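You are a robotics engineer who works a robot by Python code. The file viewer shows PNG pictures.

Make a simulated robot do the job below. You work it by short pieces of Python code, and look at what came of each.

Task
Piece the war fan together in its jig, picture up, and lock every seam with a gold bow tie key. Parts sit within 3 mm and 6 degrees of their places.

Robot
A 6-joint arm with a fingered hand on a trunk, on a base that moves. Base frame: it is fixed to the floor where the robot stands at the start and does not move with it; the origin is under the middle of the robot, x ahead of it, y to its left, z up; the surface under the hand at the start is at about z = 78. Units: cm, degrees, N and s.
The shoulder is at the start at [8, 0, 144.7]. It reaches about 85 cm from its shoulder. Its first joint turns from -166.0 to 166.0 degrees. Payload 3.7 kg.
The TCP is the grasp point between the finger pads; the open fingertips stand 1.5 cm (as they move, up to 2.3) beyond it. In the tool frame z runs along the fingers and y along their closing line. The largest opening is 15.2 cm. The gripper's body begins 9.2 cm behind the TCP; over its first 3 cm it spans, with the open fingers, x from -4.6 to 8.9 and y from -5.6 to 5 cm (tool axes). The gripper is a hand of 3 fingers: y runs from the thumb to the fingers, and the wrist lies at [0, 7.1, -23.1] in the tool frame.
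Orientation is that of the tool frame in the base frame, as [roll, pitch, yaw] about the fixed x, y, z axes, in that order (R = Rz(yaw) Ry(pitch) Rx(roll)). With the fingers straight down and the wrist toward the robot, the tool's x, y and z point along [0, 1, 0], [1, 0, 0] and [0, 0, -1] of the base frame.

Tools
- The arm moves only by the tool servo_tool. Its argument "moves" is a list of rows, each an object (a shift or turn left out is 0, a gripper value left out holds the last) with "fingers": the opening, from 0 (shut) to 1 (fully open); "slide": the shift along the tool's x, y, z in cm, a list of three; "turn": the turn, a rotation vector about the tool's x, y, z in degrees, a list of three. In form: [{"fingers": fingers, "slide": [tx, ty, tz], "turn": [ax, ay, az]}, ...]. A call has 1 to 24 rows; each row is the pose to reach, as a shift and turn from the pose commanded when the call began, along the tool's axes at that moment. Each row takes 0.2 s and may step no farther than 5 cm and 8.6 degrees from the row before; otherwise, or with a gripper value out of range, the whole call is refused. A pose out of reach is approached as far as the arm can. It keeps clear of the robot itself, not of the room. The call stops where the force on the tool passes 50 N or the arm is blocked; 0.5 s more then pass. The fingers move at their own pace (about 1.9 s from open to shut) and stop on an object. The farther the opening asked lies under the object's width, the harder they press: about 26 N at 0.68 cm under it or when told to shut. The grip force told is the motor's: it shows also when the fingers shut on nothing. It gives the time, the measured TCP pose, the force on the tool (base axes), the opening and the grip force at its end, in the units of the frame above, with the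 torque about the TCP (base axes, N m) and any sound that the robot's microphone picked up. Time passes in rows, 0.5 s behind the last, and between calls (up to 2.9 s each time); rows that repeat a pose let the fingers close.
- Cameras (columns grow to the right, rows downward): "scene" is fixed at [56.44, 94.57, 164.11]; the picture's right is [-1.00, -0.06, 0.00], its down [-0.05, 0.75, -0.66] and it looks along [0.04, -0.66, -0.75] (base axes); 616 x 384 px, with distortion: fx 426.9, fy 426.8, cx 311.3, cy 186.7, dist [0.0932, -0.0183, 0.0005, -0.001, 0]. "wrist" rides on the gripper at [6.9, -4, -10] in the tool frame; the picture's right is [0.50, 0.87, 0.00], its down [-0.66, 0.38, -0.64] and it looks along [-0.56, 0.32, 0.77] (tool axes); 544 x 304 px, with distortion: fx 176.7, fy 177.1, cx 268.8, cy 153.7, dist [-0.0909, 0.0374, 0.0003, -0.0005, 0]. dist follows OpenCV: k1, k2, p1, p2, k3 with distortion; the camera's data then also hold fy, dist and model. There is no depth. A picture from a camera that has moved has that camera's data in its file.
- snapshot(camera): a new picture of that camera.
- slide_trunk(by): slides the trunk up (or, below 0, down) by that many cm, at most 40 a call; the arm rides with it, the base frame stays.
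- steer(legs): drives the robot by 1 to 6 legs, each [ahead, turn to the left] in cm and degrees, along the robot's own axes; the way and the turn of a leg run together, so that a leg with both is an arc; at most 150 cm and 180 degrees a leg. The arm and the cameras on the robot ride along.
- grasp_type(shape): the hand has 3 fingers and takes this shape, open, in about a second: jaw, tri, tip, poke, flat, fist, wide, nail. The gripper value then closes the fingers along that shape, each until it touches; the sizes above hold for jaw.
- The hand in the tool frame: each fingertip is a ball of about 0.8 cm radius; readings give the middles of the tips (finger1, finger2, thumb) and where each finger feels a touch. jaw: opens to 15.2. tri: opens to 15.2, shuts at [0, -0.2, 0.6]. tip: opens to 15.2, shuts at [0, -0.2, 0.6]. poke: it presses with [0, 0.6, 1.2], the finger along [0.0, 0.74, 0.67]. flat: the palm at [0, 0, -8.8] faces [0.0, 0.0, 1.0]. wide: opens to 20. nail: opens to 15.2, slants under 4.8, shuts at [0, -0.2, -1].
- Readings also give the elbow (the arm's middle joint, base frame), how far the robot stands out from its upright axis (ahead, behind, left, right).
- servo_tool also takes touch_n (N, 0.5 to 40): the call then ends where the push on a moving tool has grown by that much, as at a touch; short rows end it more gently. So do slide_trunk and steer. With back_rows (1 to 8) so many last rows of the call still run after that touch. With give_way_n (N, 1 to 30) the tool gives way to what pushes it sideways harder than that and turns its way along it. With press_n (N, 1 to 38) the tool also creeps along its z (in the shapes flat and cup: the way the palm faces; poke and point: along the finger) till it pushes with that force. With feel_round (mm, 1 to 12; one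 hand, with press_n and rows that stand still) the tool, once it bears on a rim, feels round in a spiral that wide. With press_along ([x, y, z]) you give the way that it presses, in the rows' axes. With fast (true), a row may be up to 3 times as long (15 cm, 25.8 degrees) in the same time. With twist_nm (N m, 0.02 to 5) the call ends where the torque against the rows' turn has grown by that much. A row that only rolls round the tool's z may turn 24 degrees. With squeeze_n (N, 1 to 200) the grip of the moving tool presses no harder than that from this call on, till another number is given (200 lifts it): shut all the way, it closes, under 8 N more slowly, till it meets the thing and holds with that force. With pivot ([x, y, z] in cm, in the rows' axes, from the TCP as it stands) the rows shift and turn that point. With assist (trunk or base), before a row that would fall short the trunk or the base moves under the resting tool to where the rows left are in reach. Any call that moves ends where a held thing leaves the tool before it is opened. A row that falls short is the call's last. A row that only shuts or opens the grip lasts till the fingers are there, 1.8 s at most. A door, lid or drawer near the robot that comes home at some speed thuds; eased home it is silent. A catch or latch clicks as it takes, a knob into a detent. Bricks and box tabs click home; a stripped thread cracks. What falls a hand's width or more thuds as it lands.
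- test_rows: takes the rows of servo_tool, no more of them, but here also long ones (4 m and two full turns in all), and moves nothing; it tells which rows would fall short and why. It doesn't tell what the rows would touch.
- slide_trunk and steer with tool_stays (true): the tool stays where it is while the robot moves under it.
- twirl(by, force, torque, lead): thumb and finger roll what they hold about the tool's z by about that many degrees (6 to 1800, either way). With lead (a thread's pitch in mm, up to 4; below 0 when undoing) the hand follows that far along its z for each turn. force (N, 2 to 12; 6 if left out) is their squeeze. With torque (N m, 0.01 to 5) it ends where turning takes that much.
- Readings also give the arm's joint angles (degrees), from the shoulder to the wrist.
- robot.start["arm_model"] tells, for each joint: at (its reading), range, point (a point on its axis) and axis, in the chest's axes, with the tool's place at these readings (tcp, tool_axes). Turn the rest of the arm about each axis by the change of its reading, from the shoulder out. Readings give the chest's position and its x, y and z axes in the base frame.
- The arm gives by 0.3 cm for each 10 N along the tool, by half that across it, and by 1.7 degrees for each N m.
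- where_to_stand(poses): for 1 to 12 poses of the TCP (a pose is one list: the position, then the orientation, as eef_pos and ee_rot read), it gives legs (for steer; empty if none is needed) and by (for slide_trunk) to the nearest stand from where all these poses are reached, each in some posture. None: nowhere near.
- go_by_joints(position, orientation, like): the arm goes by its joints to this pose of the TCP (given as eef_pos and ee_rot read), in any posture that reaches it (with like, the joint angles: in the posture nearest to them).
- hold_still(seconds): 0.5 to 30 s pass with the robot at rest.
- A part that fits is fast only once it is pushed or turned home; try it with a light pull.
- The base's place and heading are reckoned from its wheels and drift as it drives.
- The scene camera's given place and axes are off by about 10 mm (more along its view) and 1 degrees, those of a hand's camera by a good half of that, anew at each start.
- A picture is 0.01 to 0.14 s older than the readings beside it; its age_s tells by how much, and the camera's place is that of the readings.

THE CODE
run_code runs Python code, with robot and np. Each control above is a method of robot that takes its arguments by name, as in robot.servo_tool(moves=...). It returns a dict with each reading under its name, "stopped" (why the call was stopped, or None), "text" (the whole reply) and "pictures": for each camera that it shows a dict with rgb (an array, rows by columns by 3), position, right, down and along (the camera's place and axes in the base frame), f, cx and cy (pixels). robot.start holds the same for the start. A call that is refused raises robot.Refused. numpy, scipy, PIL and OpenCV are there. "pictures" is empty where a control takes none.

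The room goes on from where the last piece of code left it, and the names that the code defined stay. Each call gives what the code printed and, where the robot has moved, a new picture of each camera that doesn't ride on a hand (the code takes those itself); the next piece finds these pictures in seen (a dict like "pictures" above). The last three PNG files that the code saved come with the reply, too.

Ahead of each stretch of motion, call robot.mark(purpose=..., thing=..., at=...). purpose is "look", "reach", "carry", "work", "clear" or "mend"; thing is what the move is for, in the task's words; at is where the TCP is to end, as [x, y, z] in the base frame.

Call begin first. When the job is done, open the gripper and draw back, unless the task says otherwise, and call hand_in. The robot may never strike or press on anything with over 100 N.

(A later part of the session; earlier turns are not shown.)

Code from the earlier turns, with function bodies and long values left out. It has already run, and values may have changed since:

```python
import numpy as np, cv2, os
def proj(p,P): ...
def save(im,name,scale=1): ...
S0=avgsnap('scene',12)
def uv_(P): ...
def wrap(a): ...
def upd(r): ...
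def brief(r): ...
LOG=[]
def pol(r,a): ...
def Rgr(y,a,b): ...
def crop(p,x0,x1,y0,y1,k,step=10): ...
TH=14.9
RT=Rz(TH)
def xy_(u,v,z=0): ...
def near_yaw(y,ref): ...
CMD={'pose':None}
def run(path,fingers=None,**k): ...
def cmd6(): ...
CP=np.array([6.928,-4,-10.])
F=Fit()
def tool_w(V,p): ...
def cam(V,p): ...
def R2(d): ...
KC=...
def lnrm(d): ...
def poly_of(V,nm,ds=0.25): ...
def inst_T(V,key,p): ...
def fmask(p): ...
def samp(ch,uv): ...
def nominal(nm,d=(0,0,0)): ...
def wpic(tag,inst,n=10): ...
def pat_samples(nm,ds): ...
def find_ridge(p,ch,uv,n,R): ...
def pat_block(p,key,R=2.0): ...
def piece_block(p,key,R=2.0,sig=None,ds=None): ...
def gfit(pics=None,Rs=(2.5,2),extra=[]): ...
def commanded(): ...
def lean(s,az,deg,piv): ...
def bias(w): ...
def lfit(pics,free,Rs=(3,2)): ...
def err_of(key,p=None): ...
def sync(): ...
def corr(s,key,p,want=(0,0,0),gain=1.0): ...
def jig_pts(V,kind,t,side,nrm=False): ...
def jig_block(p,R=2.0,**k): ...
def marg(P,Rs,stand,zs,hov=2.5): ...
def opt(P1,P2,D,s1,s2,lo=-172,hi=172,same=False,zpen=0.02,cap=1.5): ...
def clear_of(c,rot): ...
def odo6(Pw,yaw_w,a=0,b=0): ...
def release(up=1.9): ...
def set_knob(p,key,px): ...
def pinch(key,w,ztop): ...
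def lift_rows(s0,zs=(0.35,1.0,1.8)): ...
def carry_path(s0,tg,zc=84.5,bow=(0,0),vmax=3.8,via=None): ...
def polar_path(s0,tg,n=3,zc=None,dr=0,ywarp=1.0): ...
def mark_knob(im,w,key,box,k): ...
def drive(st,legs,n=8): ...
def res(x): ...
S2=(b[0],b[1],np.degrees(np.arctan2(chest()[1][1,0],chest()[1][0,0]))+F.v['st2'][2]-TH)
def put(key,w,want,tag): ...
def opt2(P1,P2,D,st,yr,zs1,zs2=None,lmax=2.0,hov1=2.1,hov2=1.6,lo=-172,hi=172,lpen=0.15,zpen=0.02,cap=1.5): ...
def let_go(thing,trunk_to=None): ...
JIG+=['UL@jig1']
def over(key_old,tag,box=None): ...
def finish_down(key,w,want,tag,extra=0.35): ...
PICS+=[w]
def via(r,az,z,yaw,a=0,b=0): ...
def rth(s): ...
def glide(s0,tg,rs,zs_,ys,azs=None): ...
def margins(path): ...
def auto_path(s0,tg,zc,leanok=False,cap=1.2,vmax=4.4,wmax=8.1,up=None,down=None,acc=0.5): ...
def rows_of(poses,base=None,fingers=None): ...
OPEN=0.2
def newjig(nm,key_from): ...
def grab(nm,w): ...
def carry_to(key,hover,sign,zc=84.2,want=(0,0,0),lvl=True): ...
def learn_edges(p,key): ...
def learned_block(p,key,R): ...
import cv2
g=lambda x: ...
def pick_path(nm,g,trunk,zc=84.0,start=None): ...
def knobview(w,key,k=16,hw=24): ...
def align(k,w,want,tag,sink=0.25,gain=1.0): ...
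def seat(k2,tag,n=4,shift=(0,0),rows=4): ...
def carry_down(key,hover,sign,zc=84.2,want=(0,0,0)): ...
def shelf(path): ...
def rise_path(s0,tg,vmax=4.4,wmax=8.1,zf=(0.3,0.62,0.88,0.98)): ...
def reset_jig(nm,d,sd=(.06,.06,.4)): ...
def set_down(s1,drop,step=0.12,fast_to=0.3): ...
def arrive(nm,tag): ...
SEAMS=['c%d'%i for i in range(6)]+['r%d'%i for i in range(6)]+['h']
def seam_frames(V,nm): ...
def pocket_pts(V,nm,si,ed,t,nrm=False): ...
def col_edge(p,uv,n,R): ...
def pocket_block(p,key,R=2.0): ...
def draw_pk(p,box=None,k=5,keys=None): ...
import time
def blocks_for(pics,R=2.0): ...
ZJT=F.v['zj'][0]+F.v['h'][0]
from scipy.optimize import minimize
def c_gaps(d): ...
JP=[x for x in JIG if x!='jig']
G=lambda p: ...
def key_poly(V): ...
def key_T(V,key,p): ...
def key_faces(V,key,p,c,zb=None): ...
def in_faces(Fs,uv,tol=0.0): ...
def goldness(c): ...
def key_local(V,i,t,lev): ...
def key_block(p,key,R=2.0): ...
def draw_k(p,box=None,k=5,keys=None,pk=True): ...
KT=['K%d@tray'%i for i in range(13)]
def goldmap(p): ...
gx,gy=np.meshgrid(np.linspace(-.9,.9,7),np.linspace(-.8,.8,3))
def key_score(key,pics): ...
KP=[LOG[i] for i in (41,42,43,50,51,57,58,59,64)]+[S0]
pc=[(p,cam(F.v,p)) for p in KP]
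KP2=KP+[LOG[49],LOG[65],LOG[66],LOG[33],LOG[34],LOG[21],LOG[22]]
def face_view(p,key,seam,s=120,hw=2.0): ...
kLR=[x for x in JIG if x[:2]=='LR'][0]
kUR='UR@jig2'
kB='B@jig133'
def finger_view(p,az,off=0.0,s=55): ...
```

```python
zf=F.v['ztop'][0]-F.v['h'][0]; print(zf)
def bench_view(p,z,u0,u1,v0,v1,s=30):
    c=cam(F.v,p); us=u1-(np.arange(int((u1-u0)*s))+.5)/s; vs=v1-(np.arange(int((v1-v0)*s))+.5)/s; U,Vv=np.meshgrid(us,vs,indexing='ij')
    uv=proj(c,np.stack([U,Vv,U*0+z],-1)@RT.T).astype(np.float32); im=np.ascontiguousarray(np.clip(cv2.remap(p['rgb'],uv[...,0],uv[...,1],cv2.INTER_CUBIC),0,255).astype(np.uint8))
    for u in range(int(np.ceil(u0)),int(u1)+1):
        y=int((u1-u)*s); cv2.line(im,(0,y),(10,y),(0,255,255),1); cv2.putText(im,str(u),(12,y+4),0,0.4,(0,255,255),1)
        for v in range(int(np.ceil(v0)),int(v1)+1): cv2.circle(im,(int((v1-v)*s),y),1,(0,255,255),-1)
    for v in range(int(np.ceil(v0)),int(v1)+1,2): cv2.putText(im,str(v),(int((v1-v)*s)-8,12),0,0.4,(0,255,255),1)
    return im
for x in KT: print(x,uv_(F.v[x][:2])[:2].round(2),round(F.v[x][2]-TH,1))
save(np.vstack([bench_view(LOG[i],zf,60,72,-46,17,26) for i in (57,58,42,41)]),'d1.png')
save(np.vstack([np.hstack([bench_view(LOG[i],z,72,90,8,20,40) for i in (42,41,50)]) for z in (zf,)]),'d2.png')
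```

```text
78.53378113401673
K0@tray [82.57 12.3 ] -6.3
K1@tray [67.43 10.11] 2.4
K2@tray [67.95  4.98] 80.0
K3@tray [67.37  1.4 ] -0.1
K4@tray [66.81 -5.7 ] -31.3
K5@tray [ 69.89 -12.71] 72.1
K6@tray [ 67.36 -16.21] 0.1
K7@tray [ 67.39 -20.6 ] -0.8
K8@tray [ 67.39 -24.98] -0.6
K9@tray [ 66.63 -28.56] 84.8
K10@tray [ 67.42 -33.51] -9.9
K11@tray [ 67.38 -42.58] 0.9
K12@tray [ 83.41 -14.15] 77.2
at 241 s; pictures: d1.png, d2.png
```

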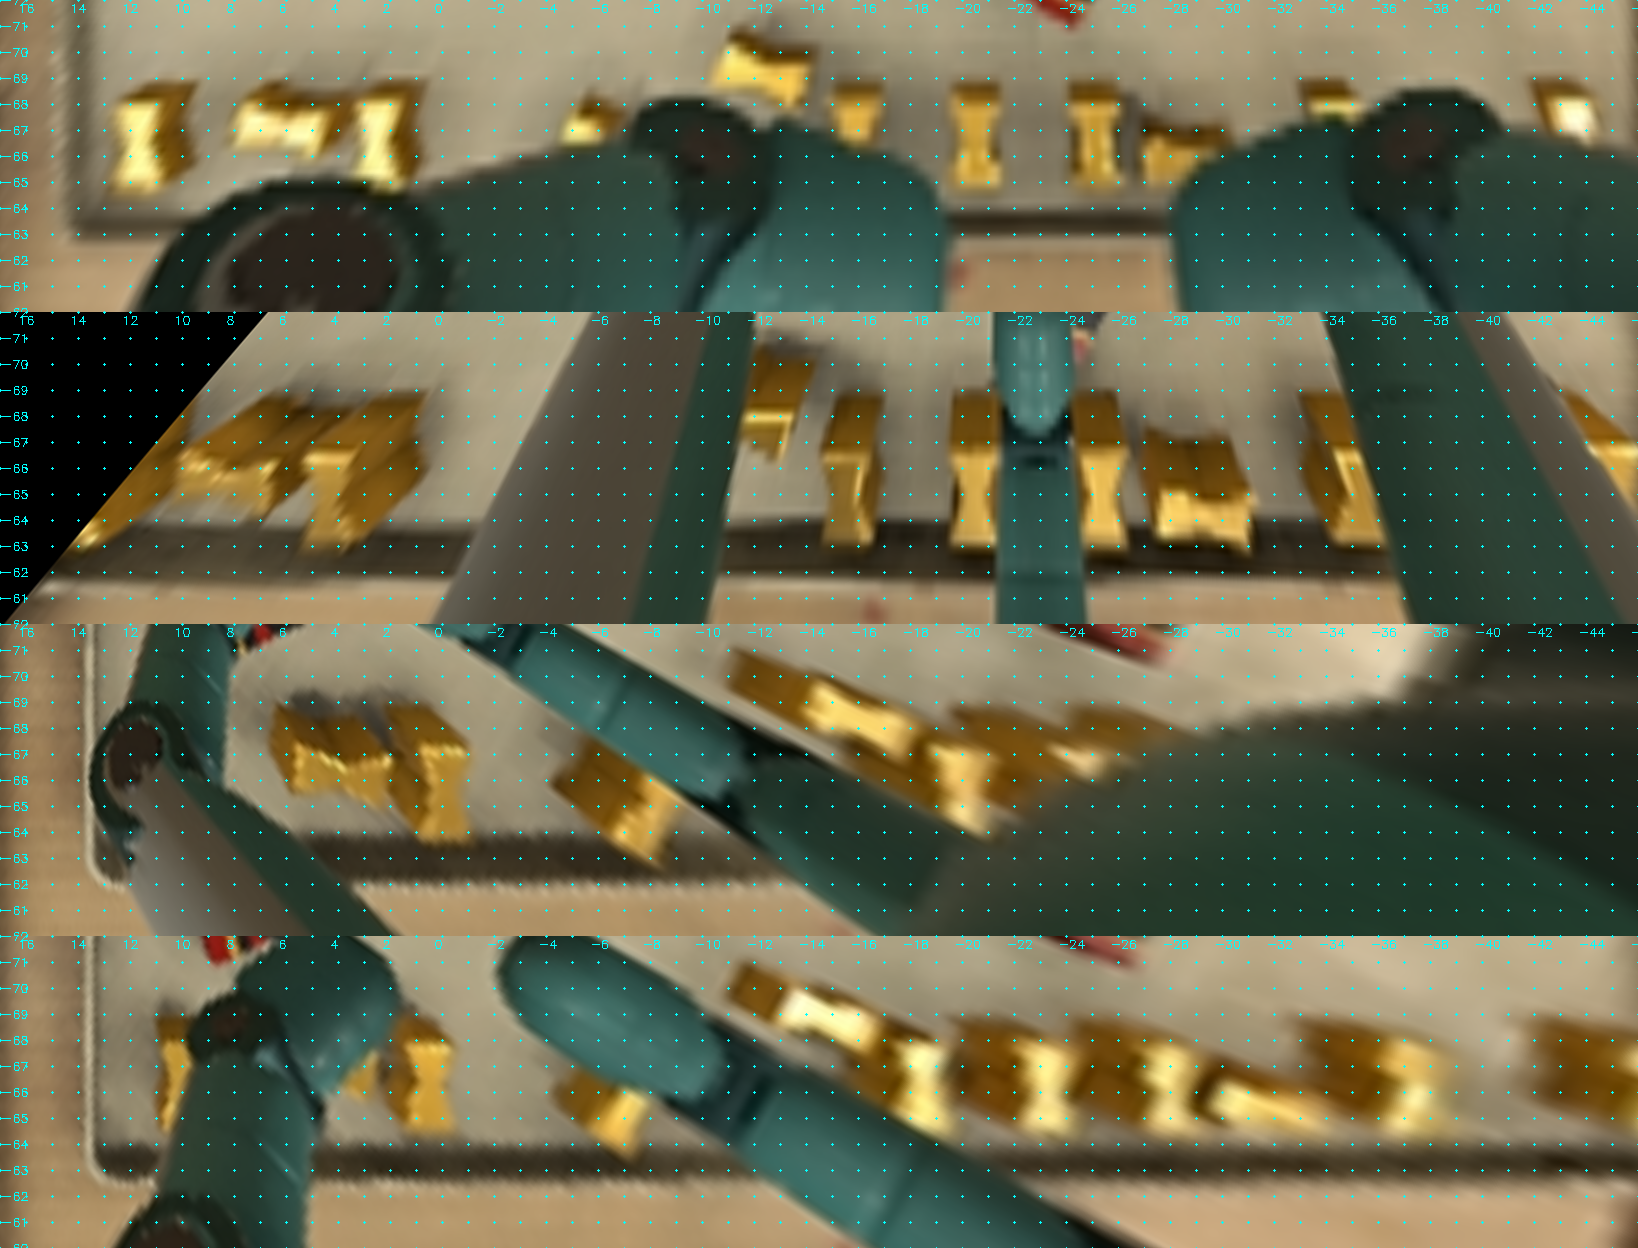

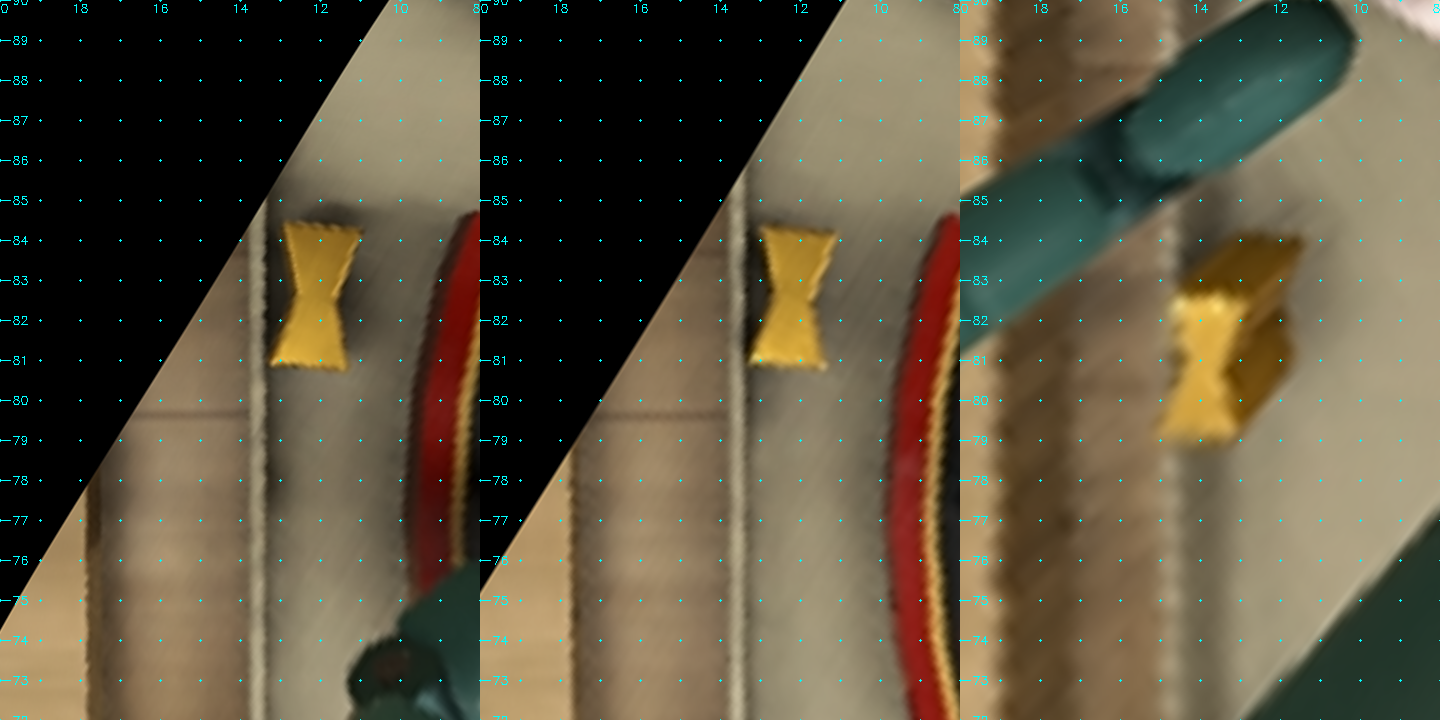

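```python
KOFF=0.9; DTOP=0.22; KH=F.v['kk'][3]
def pocket_pose(s,V=None):
    """world centre and axis direction (deg) of a pocket, as the mean of its two halves; and how the halves disagree"""
    V=V or F.v; L=[]
    for x in JIG:
        if x=='jig' or x[0]=='K': continue
        nm=x.split('@')[0]
        for sf in seam_frames(V,nm):
            if sf[0]==s: q=V[x]; L.append((R2(q[2])@(sf[1]-KC[nm])+q[:2],R2(q[2])@sf[3]))
    n=L[0][1]-L[1][1]; n/=np.linalg.norm(n); d=L[0][0]-L[1][0]
    return np.r_[(L[0][0]+L[1][0])/2,np.degrees(np.arctan2(n[1],n[0]))],np.r_[d@n,d@lnrm(n)]
def finger_pts(T,az,r,rs=None):
    """T: world TCP; az: world azimuth of the camera. points on the finger axes"""
    out=[]
    for j,a in enumerate((az+180,az+60,az-60)):
        rr=r if rs is None else rs[j]
        for (r0,z0),(r1,z1),n in (((rr,-0.6),(rr+1.7,1.15),9),((rr+1.7,1.15),(rr+3,4.35),4)):
            for f in np.linspace(0,1,n): out.append(np.r_[T[:2]+pol(r0+(r1-r0)*f,a),T[2]+z0+(z1-z0)*f])
    return np.array(out)
def d_prism(P,pose,ztop):
    Q=((P[:,:2]-pose[:2])@R2(pose[2])); pl=key_poly(F.v).astype(np.float32)
    h=np.array([-cv2.pointPolygonTest(pl,(float(a),float(b)),True) for a,b in Q]); return np.hypot(np.clip(h,0,None),np.clip(P[:,2]-ztop,0,None))
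def d_rim(P):
    Q=P@RT; h=np.minimum.reduce([np.abs(Q[:,0]-63.72),np.abs(Q[:,1]-13.63),np.abs(Q[:,1]+45.6)])-0.18
    return np.hypot(np.clip(h,0,None),np.clip(P[:,2]-zf-1.1,0,None))
def tray_clear(i,az,r=2.0):
    q=F.v[KT[i]]; T=np.r_[q[:2]-pol(KOFF,az),zf+KH-DTOP+0.6]; P=finger_pts(T,az,r)
    d={j:d_prism(P,F.v[KT[j]],zf+KH).min()-0.85 for j in range(13) if j!=i}; return d_rim(P).min()-0.85,{j:round(v,2) for j,v in d.items() if v<0.35}
PP={s:pocket_pose(s)[0] for s in SEAMS}
def jig_clear(s,az,r=2.0):
    q=PP[s]; T=np.r_[q[:2]-pol(KOFF,az),ZJT+1.6]; P=finger_pts(T,az,r)
    kn=min(np.linalg.norm(P-np.r_[F.v[x][:2],ZJT+0.5],axis=1).min() for x in JP)-0.85-0.83
    d={j:d_prism(P,PP[j],ZJT+0.75).min()-0.85 for j in SEAMS if j!=s}; return kn,{j:round(v,2) for j,v in d.items() if v<0.35}
ZS=[106,110,114,118,122,126,130]
def reach(Tw,az):
    Rm=np.array([Rgr(az-30-TH,0,0)]); o=[marg(uv_(Tw),Rm,S2,z,1.6) for z in ZS]; return np.array([x[0][0] for x in o]).round(1),int(o[2][1][0])
np.set_printoptions(linewidth=200,suppress=True)
for i in range(13):
    for fl in (0,180):
        az=F.v[KT[i]][2]+fl; c_=tray_clear(i,az); print('K%d'%i,'bench az %4d'%wrap(az-TH),'rim %.2f'%c_[0],c_[1],reach(np.r_[F.v[KT[i]][:2]-pol(KOFF,az),zf+KH-DTOP+0.6],az))
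for s in SEAMS:
    for fl in (0,180):
        az=PP[s][2]+fl; c_=jig_clear(s,az); print(s,uv_(PP[s][:2])[:2].round(1),'bench az %4d'%wrap(az-TH),'knob %.2f'%c_[0],c_[1],reach(np.r_[PP[s][:2]-pol(KOFF,az),ZJT+1.6],az),pocket_pose(s)[1].round(2))
```

```text
K0 bench az   -6 rim -0.56 {} (array([-0.7,  0.3,  1.4,  2.8,  4.3,  5.9,  6.8]), 137)
K0 bench az  173 rim -0.55 {} (array([-8. , -6.9, -5.4, -3.5, -0.9, -1.1, -2.7]), -62)
K1 bench az    2 rim -0.25 {} (array([-6.3, -4.9, -3.2, -1.3,  0.8,  2.9,  4.8]), 141)
K1 bench az -177 rim 0.53 {} (array([-11.3, -11.1, -10.4,  -9.4,  -8. ,  -6.4,  -4.5]), -105)
K2 bench az   80 rim 1.17 {3: np.float64(-0.74)} (array([-16. , -16.1, -15.7, -14.5, -12.9, -10.9,  -8.7]), 80)
K2 bench az  -99 rim 1.01 {1: np.float64(0.12)} (array([-4.9, -3. , -1.9, -0.5,  1.1,  2.8,  4.7]), -157)
K3 bench az    0 rim -0.30 {2: np.float64(-0.71)} (array([-6.6, -5.5, -4.2, -2.5, -0.7,  1.2,  3.3]), 134)
K3 bench az  179 rim 2.27 {2: np.float64(-0.64)} (array([-9.8, -9.3, -8.5, -7.4, -6. , -4.4, -2.5]), -110)
K4 bench az  -31 rim -0.37 {} (array([-5. , -3.3, -1.5, -0.1,  1.4,  3.1,  4.9]), 145)
K4 bench az  148 rim 0.75 {} (array([-12.6, -12.2, -11.5, -10.3,  -8.9,  -7.1,  -5.1]), -92)
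K5 bench az   72 rim 2.93 {6: np.float64(-0.84)} (array([-17.4, -16.1, -14.5, -12.7, -10.5,  -8.1,  -5.2]), 33)
K5 bench az -107 rim 2.44 {} (array([-2.8, -1.9, -0.7,  0.6,  2.1,  3.8,  4.5]), -165)
K6 bench az    0 rim -0.30 {5: np.float64(0.07)} (array([-7.1, -6.2, -5.1, -3.8, -2.3, -0.6,  1.3]), 110)
K6 bench az -179 rim 2.26 {} (array([-5.2, -4.2, -3. , -1.6,  0. ,  1.8,  3.7]), -116)
K7 bench az    0 rim -0.28 {} (array([-6.7, -5.8, -4.7, -3.3, -1.8, -0. ,  2. ]), 103)
K7 bench az  179 rim 2.26 {} (array([-3.8, -2.7, -1.5, -0. ,  1.6,  3.4,  5.3]), -115)
K8 bench az    0 rim -0.28 {9: np.float64(-0.67)} (array([-6.1, -5.2, -4. , -2.6, -1. ,  0.9,  2.3]), 95)
K8 bench az  179 rim 2.27 {9: np.float64(-0.71)} (array([-2.1, -1. ,  0.3,  1.8,  3.5,  5.3,  3.9]), -115)
K9 bench az   84 rim 0.08 {10: np.float64(-0.26)} (array([-9.9, -8.1, -4.5, -3.2, -2.2, -3.5, -5. ]), -13)
K9 bench az  -95 rim 0.04 {8: np.float64(-0.85)} (array([-1.3, -0.3,  0.3,  0.6,  0.9,  1.3,  1.7]), 170)
K10 bench az   -9 rim -0.23 {} (array([-2.1, -1. ,  0.4,  1.1,  0. , -1.3, -2.9]), 86)
K10 bench az  170 rim 1.91 {9: np.float64(0.17)} (array([ 1.2,  2.3,  2.9,  2.1,  1. , -0.4, -2. ]), -103)
K11 bench az    0 rim -0.28 {} (array([ -6.3,  -6.5,  -7. ,  -7.8,  -8.7,  -9.9, -11.3]), 63)
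K11 bench az -179 rim 0.13 {} (array([-1.2, -1.4, -2. , -2.8, -3.8, -5.1, -6.5]), -103)
K12 bench az   77 rim 15.62 {} (array([-6.6, -5.5, -5.1, -5.8, -6.8, -8. , -9.4]), 19)
K12 bench az -102 rim 14.94 {} (array([0.7, 1.7, 2.9, 3.9, 4.4, 4.8, 3.1]), -161)
c0 [81.4 33.2] bench az    0 knob 0.14 {} (array([0.7, 1.6, 2.6, 3.9, 5.3, 7. , 5.5]), 149) [ 0.06 -0.09]
c0 [81.4 33.2] bench az  179 knob 0.53 {} (array([-5.3, -4.2, -3.1, -3.2, -4.1, -5.2, -6.5]), -38) [ 0.06 -0.09]
c1 [79.3 37.6] bench az   54 knob 0.27 {} (array([-1.4, -0.4,  0.8,  2.2,  3.1,  1.8,  0.3]), 104) [ 0.15 -0.05]
c1 [79.3 37.6] bench az -125 knob 1.31 {} (array([-1.3, -0.3,  0.9,  1.4,  0.4, -0.8, -2.2]), -91) [ 0.15 -0.05]
c2 [74.3 37.6] bench az  116 knob 0.02 {} (array([-11.3, -10.2,  -8.8,  -7. ,  -4.6,  -0.5,  -2. ]), 48) [-0.01 -0.11]
c2 [74.3 37.6] bench az  -63 knob 0.24 {} (array([-0.3,  0.6,  1.7,  2.9,  4.3,  5.9,  7.7]), -150) [-0.01 -0.11]
c3 [71.3 33.7] bench az  175 knob 0.29 {} (array([-15.2, -14.1, -12.8, -11.1,  -9.1,  -6.8,  -3.9]), -46) [-0.07 -0.01]
c3 [71.3 33.7] bench az   -4 knob 0.39 {} (array([-1.8, -1. ,  0. ,  1.3,  2.7,  4.3,  6. ]), 161) [-0.07 -0.01]
c4 [73.7 29.4] bench az -125 knob 0.04 {} (array([-5.5, -4.6, -3.5, -2.3, -0.8,  0.9,  2.8]), -111) [-0.01  0.06]
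c4 [73.7 29.4] bench az   54 knob 0.54 {} (array([-6. , -5.1, -4. , -2.7, -1.3,  0.4,  2.2]), 114) [-0.01  0.06]
c5 [78.8 29. ] bench az  -60 knob 0.16 {} (array([-0.6,  0.3,  1.3,  2.6,  4. ,  5.3,  6.1]), -161) [0.11 0.03]
c5 [78.8 29. ] bench az  119 knob 0.99 {} (array([-12.2, -11. ,  -9.3,  -7.1,  -3.6,  -1.4,  -2.9]), 29) [0.11 0.03]
r0 [85.1 37.8] bench az  115 knob 0.32 {} (array([ -6.8,  -6.9,  -7.3,  -7.9,  -8.7,  -9.8, -11.1]), 34) [ 0.12 -0.15]
r0 [85.1 37.8] bench az  -64 knob 0.68 {} (array([3.3, 4.2, 4.6, 3.8, 2.8, 1.5, 0. ]), -146) [ 0.12 -0.15]
r1 [77.3 42.5] bench az    0 knob 0.46 {} (array([0.8, 1.7, 2.8, 4.1, 5.4, 6.1, 5.2]), 158) [0.05 0.04]
r1 [77.3 42.5] bench az  179 knob 0.75 {} (array([-6.6, -5.4, -4.3, -4.7, -5.6, -6.7, -8. ]), -28) [0.05 0.04]
r2 [67.8 38.9] bench az -126 knob 0.61 {} (array([-7.5, -6.7, -5.7, -4.4, -3. , -1.3,  0.7]), -100) [ 0.03 -0.02]
r2 [67.8 38.9] bench az   53 knob 0.68 {} (array([-4.3, -3.3, -2. , -0.6,  1. ,  2.7,  4.6]), 125) [ 0.03 -0.02]
r3 [67.2 29.1] bench az  119 knob 0.64 {} (array([-16.7, -16.5, -15.8, -14.5, -12.9, -10.9,  -8.6]), 69) [-0.02 -0.02]
r3 [67.2 29.1] bench az  -60 knob 0.62 {} (array([-4.1, -2.1, -0.9,  0.3,  1.8,  3.4,  5.1]), -160) [-0.02 -0.02]
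r4 [76.1 25.1] bench az   -5 knob 0.59 {} (array([-1.5, -0.7,  0.4,  1.6,  3. ,  4.6,  6.3]), 153) [ 0.06 -0.04]
r4 [76.1 25.1] bench az  174 knob 0.90 {} (array([-13.2, -12.2, -11. ,  -9.4,  -7.6,  -5.3,  -2.4]), -58) [ 0.06 -0.04]
r5 [84.9 28.3] bench az -121 knob 0.37 {} (array([ 1.1,  2.1,  2.8,  2.1,  1.1, -0.1, -1.6]), -104) [0.01 0.  ]
r5 [84.9 28.3] bench az   58 knob 0.70 {} (array([-2.1, -1.1,  0.2,  1. ,  0. , -1.2, -2.6]), 86) [0.01 0.  ]
h [61.  33.3] bench az    0 knob 1.53 {} (array([-5.9, -3.6, -1.6, -0.3,  1.2,  2.8,  4.7]), 166) [ 0.07 -0.01]
h [61.  33.3] bench az -179 knob 0.31 {} (array([-17.3, -17.4, -17. , -15.9, -14.2, -12.2, -10. ]), -73) [ 0.07 -0.01]
at 241 s; pictures: none, as the robot has not moved
```

```python
ZS=list(range(114,147,4)); print(ZS)
def reach(Tw,az,var=0):
    Rm=np.array([Rgr(az-30-TH+var,0,0)]); o=[marg(uv_(Tw),Rm,S2,z,1.6) for z in ZS]; m=np.array([x[0][0] for x in o]); j=int(o[int(m.argmax())][1][0])
    return ''.join('#' if x>0.8 else '+' if x>0.2 else '.' if x>-0.6 else ' ' for x in m)+'|%5d'%j
for i in range(13):
    for fl in (0,180):
        az=F.v[KT[i]][2]+fl; c_=tray_clear(i,az); T=np.r_[F.v[KT[i]][:2]-pol(KOFF,az),zf+KH-DTOP+0.6]
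        if c_[0]>-0.1 or i==0: print('K%-2d'%i,'az %4d'%wrap(az-TH),'   '.join('|'+reach(T,az,v) for v in (0,120,-120)),'rim %.2f'%c_[0],{a:float(b) for a,b in c_[1].items()})
for s in SEAMS:
    for fl in (0,180):
        az=PP[s][2]+fl; T=np.r_[PP[s][:2]-pol(KOFF,az),ZJT+1.6]; print('%-3s'%s,'az %4d'%wrap(az-TH),'   '.join('|'+reach(T,az,v) for v in (0,120,-120)),'knob %.2f'%jig_clear(s,az)[0])
```

```text
[114, 118, 122, 126, 130, 134, 138, 142, 146]
K0  az   -6 |#######. |  121   |         |    8   |######+  | -109 rim -0.56 {}
K0  az  173 |         |  -50   |..++###+ | -164   |  .+     |   64 rim -0.55 {}
K1  az -177 |      .##|  -53   |         |  176   |      .##|   50 rim 0.53 {}
K2  az   80 |       ..|   27   |    .####|  -76   | .#######|  136 rim 1.17 {3: -0.74}
K2  az  -99 | .#######| -129   |    #####|   80   |       ..|  -22 rim 1.01 {1: 0.12}
K3  az  179 |     .###|  -62   | .#######|  156   |       #.|   40 rim 2.27 {2: -0.64}
K4  az  148 |      .# |  -43   |  ..++###| -164   |      ##.|   57 rim 0.75 {}
K5  az   72 |         |   15   | .###### |  -96   |.########|  128 rim 2.93 {6: -0.84}
K5  az -107 | +#######| -148   |    ###. |   75   |      .  |  -31 rim 2.44 {}
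K6  az -179 |  .##### |  -88   |.########|  132   |         |   22 rim 2.26 {}
K7  az  179 | .#####  |  -94   |+#######+|  132   |         |   19 rim 2.26 {}
K8  az  179 |+#####.  | -101   |#######+ |  130   |         |   16 rim 2.27 {9: -0.71}
K9  az   84 |         |  -12   |#######  | -127   |######   |  108 rim 0.08 {10: -0.26}
K9  az  -95 |++###### |  162   |   .     |   44   |  .#.    |  -69 rim 0.04 {8: -0.85}
K10 az  170 |###.     | -103   |#####+   |  136   |         |   23 rim 1.91 {9: 0.17}
K11 az -179 |         | -103   |         |  111   |         |    5 rim 0.13 {}
K12 az   77 |         |   19   |##+      | -105   |#####.   |  135 rim 15.62 {}
K12 az -102 |######   | -155   |+.       |   79   |         |  -43 rim 14.94 {}
c0  az    0 |#######  |  141   |         |   25   |+###+    |  -96 knob 0.14
c0  az  179 |         |  -38   |######+  | -151   |+#+      |   87 knob 0.53
c1  az   54 |+###+    |   95   |         |  -27   |#######  | -141 knob 0.27
c1  az -125 |##+      |  -86   |######+  |  151   |         |   38 knob 1.31
c2  az  116 |   .     |   32   |  +##+   |  -81   |########.|  147 knob 0.02
c2  az  -63 |######## | -137   | +####.  |   97   |         |  -22 knob 0.24
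c3  az  175 |         |  -22   |+########| -138   |  .####+ |   88 knob 0.29
c3  az   -4 |.########|  146   |         |   28   |   .###+ |  -82 knob 0.39
c4  az -125 |   ####. |  -84   |+########|  144   |         |   26 knob 0.04
c4  az   54 |   +#### |   86   |         |  -24   |.########| -140 knob 0.54
c5  az  -60 |########.| -149   |  .##+   |   79   |   .     |  -34 knob 0.16
c5  az  119 |         |   20   |.#####.  |  -99   |######## |  135 knob 0.99
r0  az  115 |         |   34   |         |  -84   |####+    |  150 knob 0.32
r0  az  -64 |####.    | -146   |         |   86   |         |  -31 knob 0.68
r1  az    0 |#######  |  152   |         |   37   |+##.     |  -87 knob 0.46
r1  az  179 |         |  -28   |######   | -142   |###.     |  100 knob 0.75
r2  az -126 |    +#+  |  -70   |+########|  156   |     .   |   39 knob 0.61
r2  az   53 |  ######.|   99   |         |  -12   |+########| -128 knob 0.68
r3  az  119 |       + |   22   |    #####|  -80   | +#######|  133 knob 0.64
r3  az  -60 | +#######| -136   |    +####|   78   |       + |  -25 knob 0.62
r4  az   -5 |+########|  137   |         |   20   |  .##### |  -91 knob 0.59
r4  az  174 |         |  -31   |+########| -147   |   +###  |   77 knob 0.90
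r5  az -121 |###.     | -104   |#####+   |  137   |         |   23 knob 0.37
r5  az   58 |.#.      |   81   |         |  -43   |#######  | -155 knob 0.70
h   az    0 | .#######|  143   |        #|   30   |     .###|  -73 knob 1.53
h   az -179 |        .|  -16   | .#######| -129   |    #####|   85 knob 0.31
at 241 s; pictures: none, as the robot has not moved
```

```python
def best_reach(Tw,az,var,st=S2,zs=range(102,147,2),lmax=0):
    L=[(0,0)]+([(lmax*np.cos(a),lmax*np.sin(a)) for a in np.radians(np.arange(0,360,30))] if lmax else [])
    Rm=np.array([Rgr(az-30-TH+var,a,b) for a,b in L]); o=[(m.max(),z,L[m.argmax()],q[m.argmax()]) for z in zs for m,q in [marg(uv_(Tw),Rm,st,z,1.6)]]
    b=max(o,key=lambda x:x[0]); return '%.1f z%d j7 %d'%(b[0],b[1],b[3])
for i in (11,1,4,3):
    az=F.v[KT[i]][2]+180; T=np.r_[F.v[KT[i]][:2]-pol(KOFF,az),zf+KH-DTOP+0.6]
    for var in (0,120,-120): print('K',i,var,[best_reach(T,az,var,lmax=l) for l in (0,1.5,3)])
def arc(st,ahead,turn):
    u,v,h=st; t=np.radians(turn); ch=ahead*(np.sinc(t/2/np.pi)); d=pol(ch,h+turn/2); return (u+d[0],v+d[1],h+turn)
for leg in [(0,-15),(0,-25),(-3,-25),(-5,-35),(-8,-25)]:
    st=arc(S2,*leg); print(leg,np.round(st,1),'shoulder',(np.array(st[:2])+pol(8,st[2])).round(1))
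    for i in (11,1,4,3):
        az=F.v[KT[i]][2]+180; T=np.r_[F.v[KT[i]][:2]-pol(KOFF,az),zf+KH-DTOP+0.6]; print('   K',i,[best_reach(T,az,var,st) for var in (0,120,-120)])
```

```text
K 11 0 ['-1.1 z104 j7 -109', '-0.5 z104 j7 -108', '0.1 z104 j7 -109']
K 11 120 ['-0.0 z104 j7 117', '0.6 z104 j7 122', '1.2 z104 j7 123']
K 11 -120 ['-10.8 z104 j7 6', '-10.2 z104 j7 6', '-9.6 z104 j7 6']
K 1 0 ['2.7 z144 j7 -50', '3.2 z144 j7 -51', '3.7 z144 j7 -51']
K 1 120 ['-1.6 z146 j7 176', '-0.9 z146 j7 174', '-0.3 z146 j7 172']
K 1 -120 ['2.4 z144 j7 47', '3.0 z144 j7 48', '3.5 z144 j7 48']
K 4 0 ['1.5 z142 j7 -43', '2.1 z142 j7 -43', '2.6 z142 j7 -44']
K 4 120 ['2.1 z146 j7 -164', '2.8 z146 j7 -162', '3.4 z146 j7 -160']
K 4 -120 ['3.1 z140 j7 60', '3.2 z140 j7 60', '3.7 z142 j7 56']
K 3 0 ['4.3 z142 j7 -62', '4.5 z142 j7 -62', '4.7 z142 j7 -63']
K 3 120 ['4.7 z146 j7 156', '5.3 z146 j7 154', '6.0 z146 j7 151']
K 3 -120 ['1.6 z142 j7 40', '1.7 z144 j7 38', '2.2 z144 j7 38']
(0, -15) [22.7  8.6 -6.5] shoulder [30.6  7.7]
   K 11 ['0.5 z104 j7 -113', '1.8 z104 j7 127', '-9.1 z104 j7 7']
   K 1 ['2.4 z144 j7 -47', '-1.8 z146 j7 -177', '2.6 z144 j7 50']
   K 4 ['2.0 z142 j7 -41', '3.7 z146 j7 -159', '3.5 z142 j7 60']
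   K 3 ['3.8 z142 j7 -60', '2.9 z146 j7 162', '1.7 z144 j7 40']
(0, -25) [ 22.7   8.6 -16.5] shoulder [30.4  6.3]
   K 11 ['1.3 z104 j7 -115', '2.8 z104 j7 130', '-8.2 z104 j7 9']
   K 1 ['2.2 z142 j7 -49', '-0.6 z146 j7 -173', '3.0 z142 j7 54']
   K 4 ['2.0 z142 j7 -40', '4.8 z146 j7 -155', '3.8 z142 j7 62']
   K 3 ['3.5 z142 j7 -58', '1.7 z146 j7 165', '1.9 z142 j7 45']
(-3, -25) [ 19.7   8.8 -16.5] shoulder [27.4  6.5]
   K 11 ['-1.0 z104 j7 -106', '1.0 z104 j7 127', '-10.2 z104 j7 11']
   K 1 ['2.3 z140 j7 -50', '-1.0 z146 j7 -174', '2.9 z140 j7 55']
   K 4 ['1.0 z140 j7 -38', '5.5 z146 j7 -153', '3.4 z138 j7 67']
   K 3 ['3.2 z140 j7 -58', '1.6 z146 j7 166', '1.9 z140 j7 46']
(-5, -35) [ 17.8   9.4 -26.5] shoulder [25.   5.8]
   K 11 ['-2.2 z104 j7 -104', '0.2 z104 j7 126', '-11.1 z104 j7 14']
   K 1 ['1.8 z138 j7 -49', '-0.6 z146 j7 -173', '2.3 z138 j7 56']
   K 4 ['0.3 z138 j7 -36', '5.5 z144 j7 -152', '3.4 z136 j7 69']
   K 3 ['2.5 z138 j7 -58', '0.9 z146 j7 168', '1.6 z138 j7 47']
(-8, -25) [ 14.8   9.1 -16.5] shoulder [22.5  6.9]
   K 11 ['-4.9 z104 j7 -103', '-2.2 z104 j7 124', '-13.6 z104 j7 15']
   K 1 ['1.0 z134 j7 -54', '-1.5 z146 j7 -176', '1.4 z134 j7 58']
   K 4 ['0.2 z134 j7 -38', '5.1 z142 j7 -154', '2.8 z134 j7 69']
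   K 3 ['2.0 z134 j7 -62', '1.7 z146 j7 165', '0.7 z134 j7 49']
at 241 s; pictures: none, as the robot has not moved
```

```python
LV=[105,112,120,126,130,134,138,142]; SHb=np.array(S2[:2])+pol(8,S2[2])
def node(Tw,az,var,z,ln=(0,0)):
    Rm=np.array([Rgr(az-30-TH+var,*ln)]); m,q=marg(uv_(Tw),Rm,S2,z,1.6); P=uv_(Tw)[:2]; d=P-SHb
    return dict(m=m[0],j7=q[0],P=P,a=np.degrees(np.arctan2(d[1],d[0])),yaw=az-30-TH+var,r=np.linalg.norm(d))
def tcost(a,b):
    dy=near_yaw(b['yaw'],a['yaw']+(b['a']-a['a'])-(b['j7']-a['j7']))-a['yaw']; dist=np.hypot(np.radians(b['a']-a['a'])*(a['r']+b['r'])/2,a['r']-b['r'])
    return max(dist/20,abs(dy)/42)+0.1*abs(dy)/42,dy
OPT={z:[] for z in LV}
L11=max([(1.8*np.cos(a),1.8*np.sin(a)) for a in np.radians(np.arange(0,360,15))],key=lambda l:node(np.r_[F.v[KT[11]][:2]+pol(KOFF,F.v[KT[11]][2]),zf+KH-DTOP+0.6],F.v[KT[11]][2]+180,120,105,l)['m']); print(L11)
for z in LV:
    for i in range(13):
        for fl in (0,180):
            az=F.v[KT[i]][2]+fl; rim,blk=tray_clear(i,az); T=np.r_[F.v[KT[i]][:2]-pol(KOFF,az),zf+KH-DTOP+0.6]
            if i==0: T=T+np.r_[xy_(0,-2.5)[:2],0]
            elif rim<0: continue
            need=frozenset(j for j,v in blk.items() if v<0.1)
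            for var in (0,120,-120):
                ln=L11 if i==11 else (0,0); a=node(T,az,var,z,ln)
                if a['m']<(0.5 if i==11 else 0.9): continue
                for s in SEAMS:
                    for f2 in (0,180):
                        az2=PP[s][2]+f2; b=node(np.r_[PP[s][:2]-pol(KOFF,az2),ZJT+1.6],az2,var,z,ln)
                        if b['m']<0.9: continue
                        if (s,f2) not in globals().setdefault('JC',{}): JC[s,f2]=jig_clear(s,az2)[0]
                        c_,dy=tcost(a,b); OPT[z].append(dict(i=i,fl=fl,var=var,s=s,f2=f2,z=z,a=a,b=b,need=need,c=c_+(0.5 if var else 0)+3*max(0,0.3-JC[s,f2]),dy=dy))
print({z:len(v) for z,v in OPT.items()})
st0=dict(j7=161,P=uv_(nominal('C')[:2])[:2],yaw=-24.6-1.14-TH); d=st0['P']-SHb; st0['a']=np.degrees(np.arctan2(d[1],d[0])); st0['r']=np.linalg.norm(d)
maxK={i:max([z for z in LV for o in OPT[z] if o['i']==i]) for i in range(13)}; maxS={s:max([z for z in LV for o in OPT[z] if o['s']==s]) for s in SEAMS}; print(maxK,maxS)
lbK={i:min(o['c'] for z in LV for o in OPT[z] if o['i']==i) for i in range(13)}; lbS={s:min(o['c'] for z in LV for o in OPT[z] if o['s']==s) for s in SEAMS}
TC={}
def beam(width=250):
    B=[(0,frozenset(),frozenset(),st0,None,[])]
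    for step in range(13):
        N={}
        for c0,dk,ds,last,z0,seq in B:
            zmax=min([maxK[i] for i in range(13) if i not in dk]+[maxS[s] for s in SEAMS if s not in ds])
            for z in LV:
                if (z0 is not None and z<z0) or z>zmax: continue
                ct=0 if z==z0 else 2.5
                for o in OPT[z]:
                    if o['i'] in dk or o['s'] in ds or not o['need']<=dk: continue
                    kk_=(id(last),id(o['a']))
                    if kk_ not in TC: TC[kk_]=tcost(last,o['a'])[0]
                    c=c0+ct+TC[kk_]+o['c']-1.0*lbK[o['i']]-0.7*lbS[o['s']]; key=(dk|{o['i']},ds|{o['s']},z,o['s'],o['f2'],o['var'])
                    if key not in N or c<N[key][0]: N[key]=(c,key[0],key[1],o['b'],z,seq+[o])
        per={}
        for v in sorted(N.values(),key=lambda x:x[0]):
            per.setdefault(v[4],[])
            if len(per[v[4]])<width: per[v[4]].append(v)
        B=[v for L in per.values() for v in L]
    return sorted(B,key=lambda x:x[0])
t0=time.time(); B=beam(150); print(time.time()-t0)
def show_seq(seq):
    last=st0
    for o in seq:
        print('z%d K%-2d az%5d var%5d j7%5d m%.1f (reach dy %4d) -> %-3s az%5d j7%5d m%.1f dy %4d knob %.2f'%(o['z'],o['i'],wrap(F.v[KT[o['i']]][2]+o['fl']-TH),o['var'],o['a']['j7'],o['a']['m'],tcost(last,o['a'])[1],o['s'],wrap(PP[o['s']][2]+o['f2']-TH),o['b']['j7'],o['b']['m'],o['dy'],JC[o['s'],o['f2']])); last=o['b']
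print(B[0][0]); show_seq(B[0][5])
```

```text
(np.float64(0.9000000000000002), np.float64(1.5588457268119895))
{105: 9, 112: 37, 120: 163, 126: 245, 130: 252, 134: 240, 138: 199, 142: 145}
{0: 138, 1: 142, 2: 142, 3: 142, 4: 142, 5: 142, 6: 142, 7: 142, 8: 138, 9: 142, 10: 130, 11: 105, 12: 134} {'c0': 138, 'c1': 138, 'c2': 142, 'c3': 142, 'c4': 142, 'c5': 142, 'r0': 126, 'r1': 138, 'r2': 142, 'r3': 142, 'r4': 142, 'r5': 138, 'h': 142}
2.315281629562378
35.74785768505613
z105 K11 az -179 var  120 j7  121 m0.7 (reach dy  -48) -> r5  az -121 j7  148 m1.4 dy   58 knob 0.37
z120 K0  az   -6 var    0 j7  129 m3.6 (reach dy   -5) -> r4  az   -5 j7  149 m2.3 dy    1 knob 0.59
z120 K6  az -179 var  120 j7  148 m1.7 (reach dy  -54) -> r2  az -126 j7  166 m1.5 dy   53 knob 0.61
z120 K5  az   72 var -120 j7  142 m1.8 (reach dy  -40) -> c5  az  119 j7  143 m3.7 dy   47 knob 0.99
z120 K7  az  179 var  120 j7  144 m2.4 (reach dy  -60) -> c1  az -125 j7  154 m5.0 dy   55 knob 1.31
z120 K12 az   77 var -120 j7  134 m5.1 (reach dy  -37) -> c0  az  179 j7   84 m1.1 dy  102 knob 0.53
z120 K10 az  170 var    0 j7  -95 m1.5 (reach dy  110) -> r3  az  -60 j7 -155 m1.0 dy  129 knob 0.62
z120 K9  az   84 var  120 j7 -133 m4.1 (reach dy  -94) -> r1  az  179 j7 -143 m5.7 dy   94 knob 0.75
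z120 K8  az  179 var    0 j7 -108 m2.6 (reach dy -119) -> r0  az  -64 j7 -143 m3.3 dy  116 knob 0.68
z142 K4  az  148 var  120 j7 -166 m1.5 (reach dy  -26) -> c3  az  175 j7 -129 m4.9 dy   27 knob 0.29
z142 K2  az  -99 var    0 j7 -129 m9.0 (reach dy  -35) -> c2  az  -63 j7 -120 m1.6 dy   36 knob 0.24
z142 K3  az  179 var    0 j7  -62 m4.3 (reach dy -116) -> c4  az   54 j7   72 m1.1 dy -125 knob 0.54
z142 K1  az -177 var -120 j7   50 m2.2 (reach dy    8) -> h   az -179 j7   85 m7.2 dy   -1 knob 0.31
at 241 s; pictures: none, as the robot has not moved
```

```python
def options(z):
    out=[]
    for i in range(13):
        for fl in (0,180):
            az=F.v[KT[i]][2]+fl; rim,blk=TCL[i,fl]; T=np.r_[F.v[KT[i]][:2]-pol(KOFF,az),zf+KH-DTOP+0.6]
            if i==0: T=T+np.r_[xy_(0,-2.5)[:2],0]
            elif rim<0: continue
            need=frozenset(j for j,v in blk.items() if v<0.15)
            for var in (0,120,-120):
                ln=L11 if i==11 else (0,0); a=node(T,az,var,z,ln)
                if a['m']<(0.5 if i==11 else 1.1): continue
                for s in SEAMS:
                    for f2 in (0,180):
                        az2=PP[s][2]+f2; b=node(np.r_[PP[s][:2]-pol(KOFF,az2),ZJT+1.6],az2,var,z,ln)
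                        if b['m']<1.3: continue
                        if (s,f2) not in JC: JC[s,f2]=jig_clear(s,az2)[0]
                        c_,dy=tcost(a,b); out.append(dict(i=i,fl=fl,var=var,s=s,f2=f2,z=z,a=a,b=b,need=need,c=c_+(0.3 if var else 0)+5*max(0,0.4-JC[s,f2]),dy=dy))
    return out
TCL={(i,fl):tray_clear(i,F.v[KT[i]][2]+fl) for i in range(13) for fl in (0,180)}
LV=[114,105,118,122,126,130,134,138,142]; OPT={z:options(z) for z in LV}; RK={z:i for i,z in enumerate(LV)}
maxK={i:max([RK[z] for z in LV for o in OPT[z] if o['i']==i]) for i in range(13)}; maxS={s:max([RK[z] for z in LV for o in OPT[z] if o['s']==s]) for s in SEAMS}
TC={}
def beam(B,width=250):
    while len(B[0][1])<13:
        N={}
        for c0,dk,ds,last,z0,seq in B:
            zmax=min([maxK[i] for i in range(13) if i not in dk]+[maxS[s] for s in SEAMS if s not in ds])
            for z in LV:
                if RK[z]<RK[z0] or RK[z]>zmax: continue
                ct=0 if z==z0 else 2.0
                for o in OPT[z]:
                    if o['i'] in dk or o['s'] in ds or not o['need']<=dk: continue
                    if (len(dk)==0 and o['i']!=12) or (o['i']==0 and len(dk)<4): continue
                    kk_=(id(last),id(o['a']))
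                    if kk_ not in TC: TC[kk_]=tcost(last,o['a'])[0]
                    c=c0+ct+TC[kk_]+o['c']-1.0*lbK[o['i']]-0.7*lbS[o['s']]; key=(dk|{o['i']},ds|{o['s']},z,o['s'],o['f2'],o['var'])
                    if key not in N or c<N[key][0]: N[key]=(c,key[0],key[1],o['b'],z,seq+[o])
        per={}
        for v in sorted(N.values(),key=lambda x:x[0]):
            per.setdefault(v[4],[])
            if len(per[v[4]])<width: per[v[4]].append(v)
        B=[v for L in per.values() for v in L]
    return sorted(B,key=lambda x:x[0])
t0=time.time(); B=beam([(0,frozenset(),frozenset(),st0,114,[])],700); print(time.time()-t0)
print(B[0][0]); show_seq(B[0][5]); SEQ=B[0][5]
```

```text
21.315696954727173
35.13219457617395
z114 K12 az   77 var -120 j7  139 m3.8 (reach dy  -32) -> r0  az  115 j7  150 m4.8 dy   38 knob 0.32
z105 K11 az -179 var  120 j7  121 m0.7 (reach dy  -54) -> r5  az -121 j7  148 m1.4 dy   58 knob 0.37
z130 K6  az -179 var  120 j7  140 m5.9 (reach dy  -58) -> c1  az -125 j7  148 m4.5 dy   54 knob 1.31
z130 K5  az   72 var -120 j7  132 m6.0 (reach dy  -42) -> c5  az  119 j7  135 m7.7 dy   47 knob 0.99
z130 K0  az   -6 var    0 j7  119 m6.6 (reach dy   -5) -> r4  az   -5 j7  140 m6.3 dy    1 knob 0.59
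z130 K10 az  170 var  120 j7  127 m2.2 (reach dy  -64) -> c2  az  -63 j7   92 m3.6 dy  126 knob 0.24
z130 K9  az   84 var  120 j7 -123 m5.2 (reach dy  147) -> c0  az  179 j7 -148 m4.7 dy   94 knob 0.53
z130 K7  az  179 var    0 j7  -94 m5.3 (reach dy -120) -> c4  az   54 j7   92 m2.2 dy -125 knob 0.54
z130 K8  az  179 var    0 j7  -95 m3.9 (reach dy  125) -> r1  az    0 j7  149 m5.2 dy -180 knob 0.46
z142 K1  az -177 var -120 j7   50 m2.2 (reach dy   63) -> h   az -179 j7   85 m7.2 dy   -1 knob 0.31
z142 K2  az  -99 var  120 j7   80 m6.7 (reach dy  -40) -> r3  az  -60 j7   78 m5.1 dy   39 knob 0.62
z142 K4  az  148 var    0 j7  -43 m1.5 (reach dy   89) -> c3  az   -4 j7  142 m6.4 dy -152 knob 0.39
z142 K3  az  179 var  120 j7  159 m3.7 (reach dy  -56) -> r2  az -126 j7  156 m4.9 dy   53 knob 0.61
at 241 s; pictures: none, as the robot has not moved
```

```python
def occluded(p,c,P,me):
    out=np.zeros(len(P),bool); uv=proj(c,P)
    for key in p.get('inst',[]):
        if key==me or key=='jig': continue
        if key[0]=='K':
            if '@tray' in key: continue
            Fs=key_faces(F.v,key,p,c,None if '@hand' in key else max(0.05,F.v[key][3]-ZJT)); A=np.vstack(Fs[:2])
            if np.abs(A).max()>3000: continue
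            m=np.all((uv>A.min(0)-3)&(uv<A.max(0)+3),axis=1)&~out
            if m.any(): out[m]=in_faces(Fs,uv[m],2.5)
        elif '@hand' in key:
            nm=key.split('@')[0]; R,t=inst_T(F.v,key,p); Q=poly_of(F.v,nm,0.5)-KC[nm]
            for z in (0,-F.v['h'][0]):
                pl=proj(c,np.c_[Q,np.full(len(Q),z)]@R.T+t).astype(np.float32)
                out|=np.array([cv2.pointPolygonTest(pl,(float(a),float(b)),True)>-2.5 for a,b in uv])
    return out
TR=list(KT); FILLED={}; KOPEN=0.16
def grip_pose(i,az,var,ln=(0,0),dz=0,V=None):
    """odometry 6-vector of the tool that has key i between the fingertips"""
    q=F.v[KT[i]]; R=Rgr(az-30+var,*ln); P=np.r_[q[:2]-pol(KOFF,az),zf+KH-DTOP+dz]-R@np.array([0,0.02,0.6])
    return odo6(P,az-30+var,*ln)
def aim_yaw(s0,tg):
    _,q=margins(np.array([s0,tg])); tg=tg.copy(); tg[3]=near_yaw(tg[3],s0[3]+(rth(tg)[1]-rth(s0)[1])-(q[1,6]-q[0,6])); return tg
sync(); s0=cmd6(); rel=np.array([s0+np.r_[0,0,dz,0,0,0] for dz in (0.04,0.08,0.15,0.6,1.8,3.4,4.5)])
robot.mark(purpose='clear',thing='centre piece of the fan',at=[float(x) for x in rel[-1][:3]])
r=run(rel,fingers=OPEN); assert r['stopped'] is None
w0=wpic('C left',JIG); PICS.append(w0)
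r=upd(robot.grasp_type(shape='tip')); CMD['pose']=None; brief(r); print(r['fingertips'])
w1=wpic('tip open',JIG); PICS.append(w1)
for x in JP: F.m[x]=F.v[x].copy(); F.sd[x]=np.array([.05,.05,.4])
lfit([w0,w1,LOG[68]],JP,Rs=(2.5,2)); print({kk:err_of(kk)[:3] for kk in JP}); print({s:pocket_pose(s)[1].round(2) for s in SEAMS}); save(draw_pk(w1,k=3),'d1.png')
```

```text
{'stopped': None, 'time': 243.6, 'eef_pos': [62.98, 52.52, 85.08], 'ee_rot': [179.8, -0.4, -24.5], 'wrist_force': [0.2, -0.2, -0.1], 'torque': [0.01, -0.02, 0.02], 'gripper_width': 2.91, 'grip_force': 0.1, 'joint angles': [-15.1, 41.2, 0.0, 97.5, 16.3, -101.3, 162.8]}
{'stopped': None, 'time': 244.5, 'eef_pos': [62.98, 52.52, 85.08], 'ee_rot': [179.8, -0.4, -24.6], 'wrist_force': [-0.8, -0.2, 0.8], 'torque': [-0.02, -0.03, -0.01], 'gripper_width': 14.57, 'grip_force': 0.2, 'joint angles': [-15.1, 41.2, 0.0, 97.4, 16.3, -101.3, 162.8]}
[[7.19, 4.22, 0.62], [-7.2, 4.14, 0.56], [0.02, -8.36, 0.66]]
it 2 rms 0.63 n 2451
{'UR@jig2': array([ 0.04, -0.12, -0.03]), 'UL@jig2': array([0.09, 0.06, 0.05]), 'B@jig133': array([ 0.03, -0.04,  0.1 ]), 'H@jig141': array([-0.07, -0.1 ,  0.16]), 'T@jig148': array([ 0.03, -0.1 ,  0.3 ]), 'LR@jig156': array([ 0.01, -0.04, -0.18]), 'LL@jig163': array([ 0.05, -0.02,  0.21]), 'C@jig169': array([-0.04, -0.03, -0.04])}
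{'c0': array([ 0.07, -0.09]), 'c1': array([ 0.15, -0.06]), 'c2': array([-0.03, -0.11]), 'c3': array([-0.07, -0.  ]), 'c4': array([-0.02,  0.07]), 'c5': array([0.11, 0.04]), 'r0': array([ 0.12, -0.16]), 'r1': array([0.04, 0.05]), 'r2': array([ 0.03, -0.03]), 'r3': array([-0.01, -0.01]), 'r4': array([ 0.04, -0.05]), 'r5': array([0.01, 0.  ]), 'h': array([0.1 , 0.03])}
at 245 s; pictures: scene, d1.png
```

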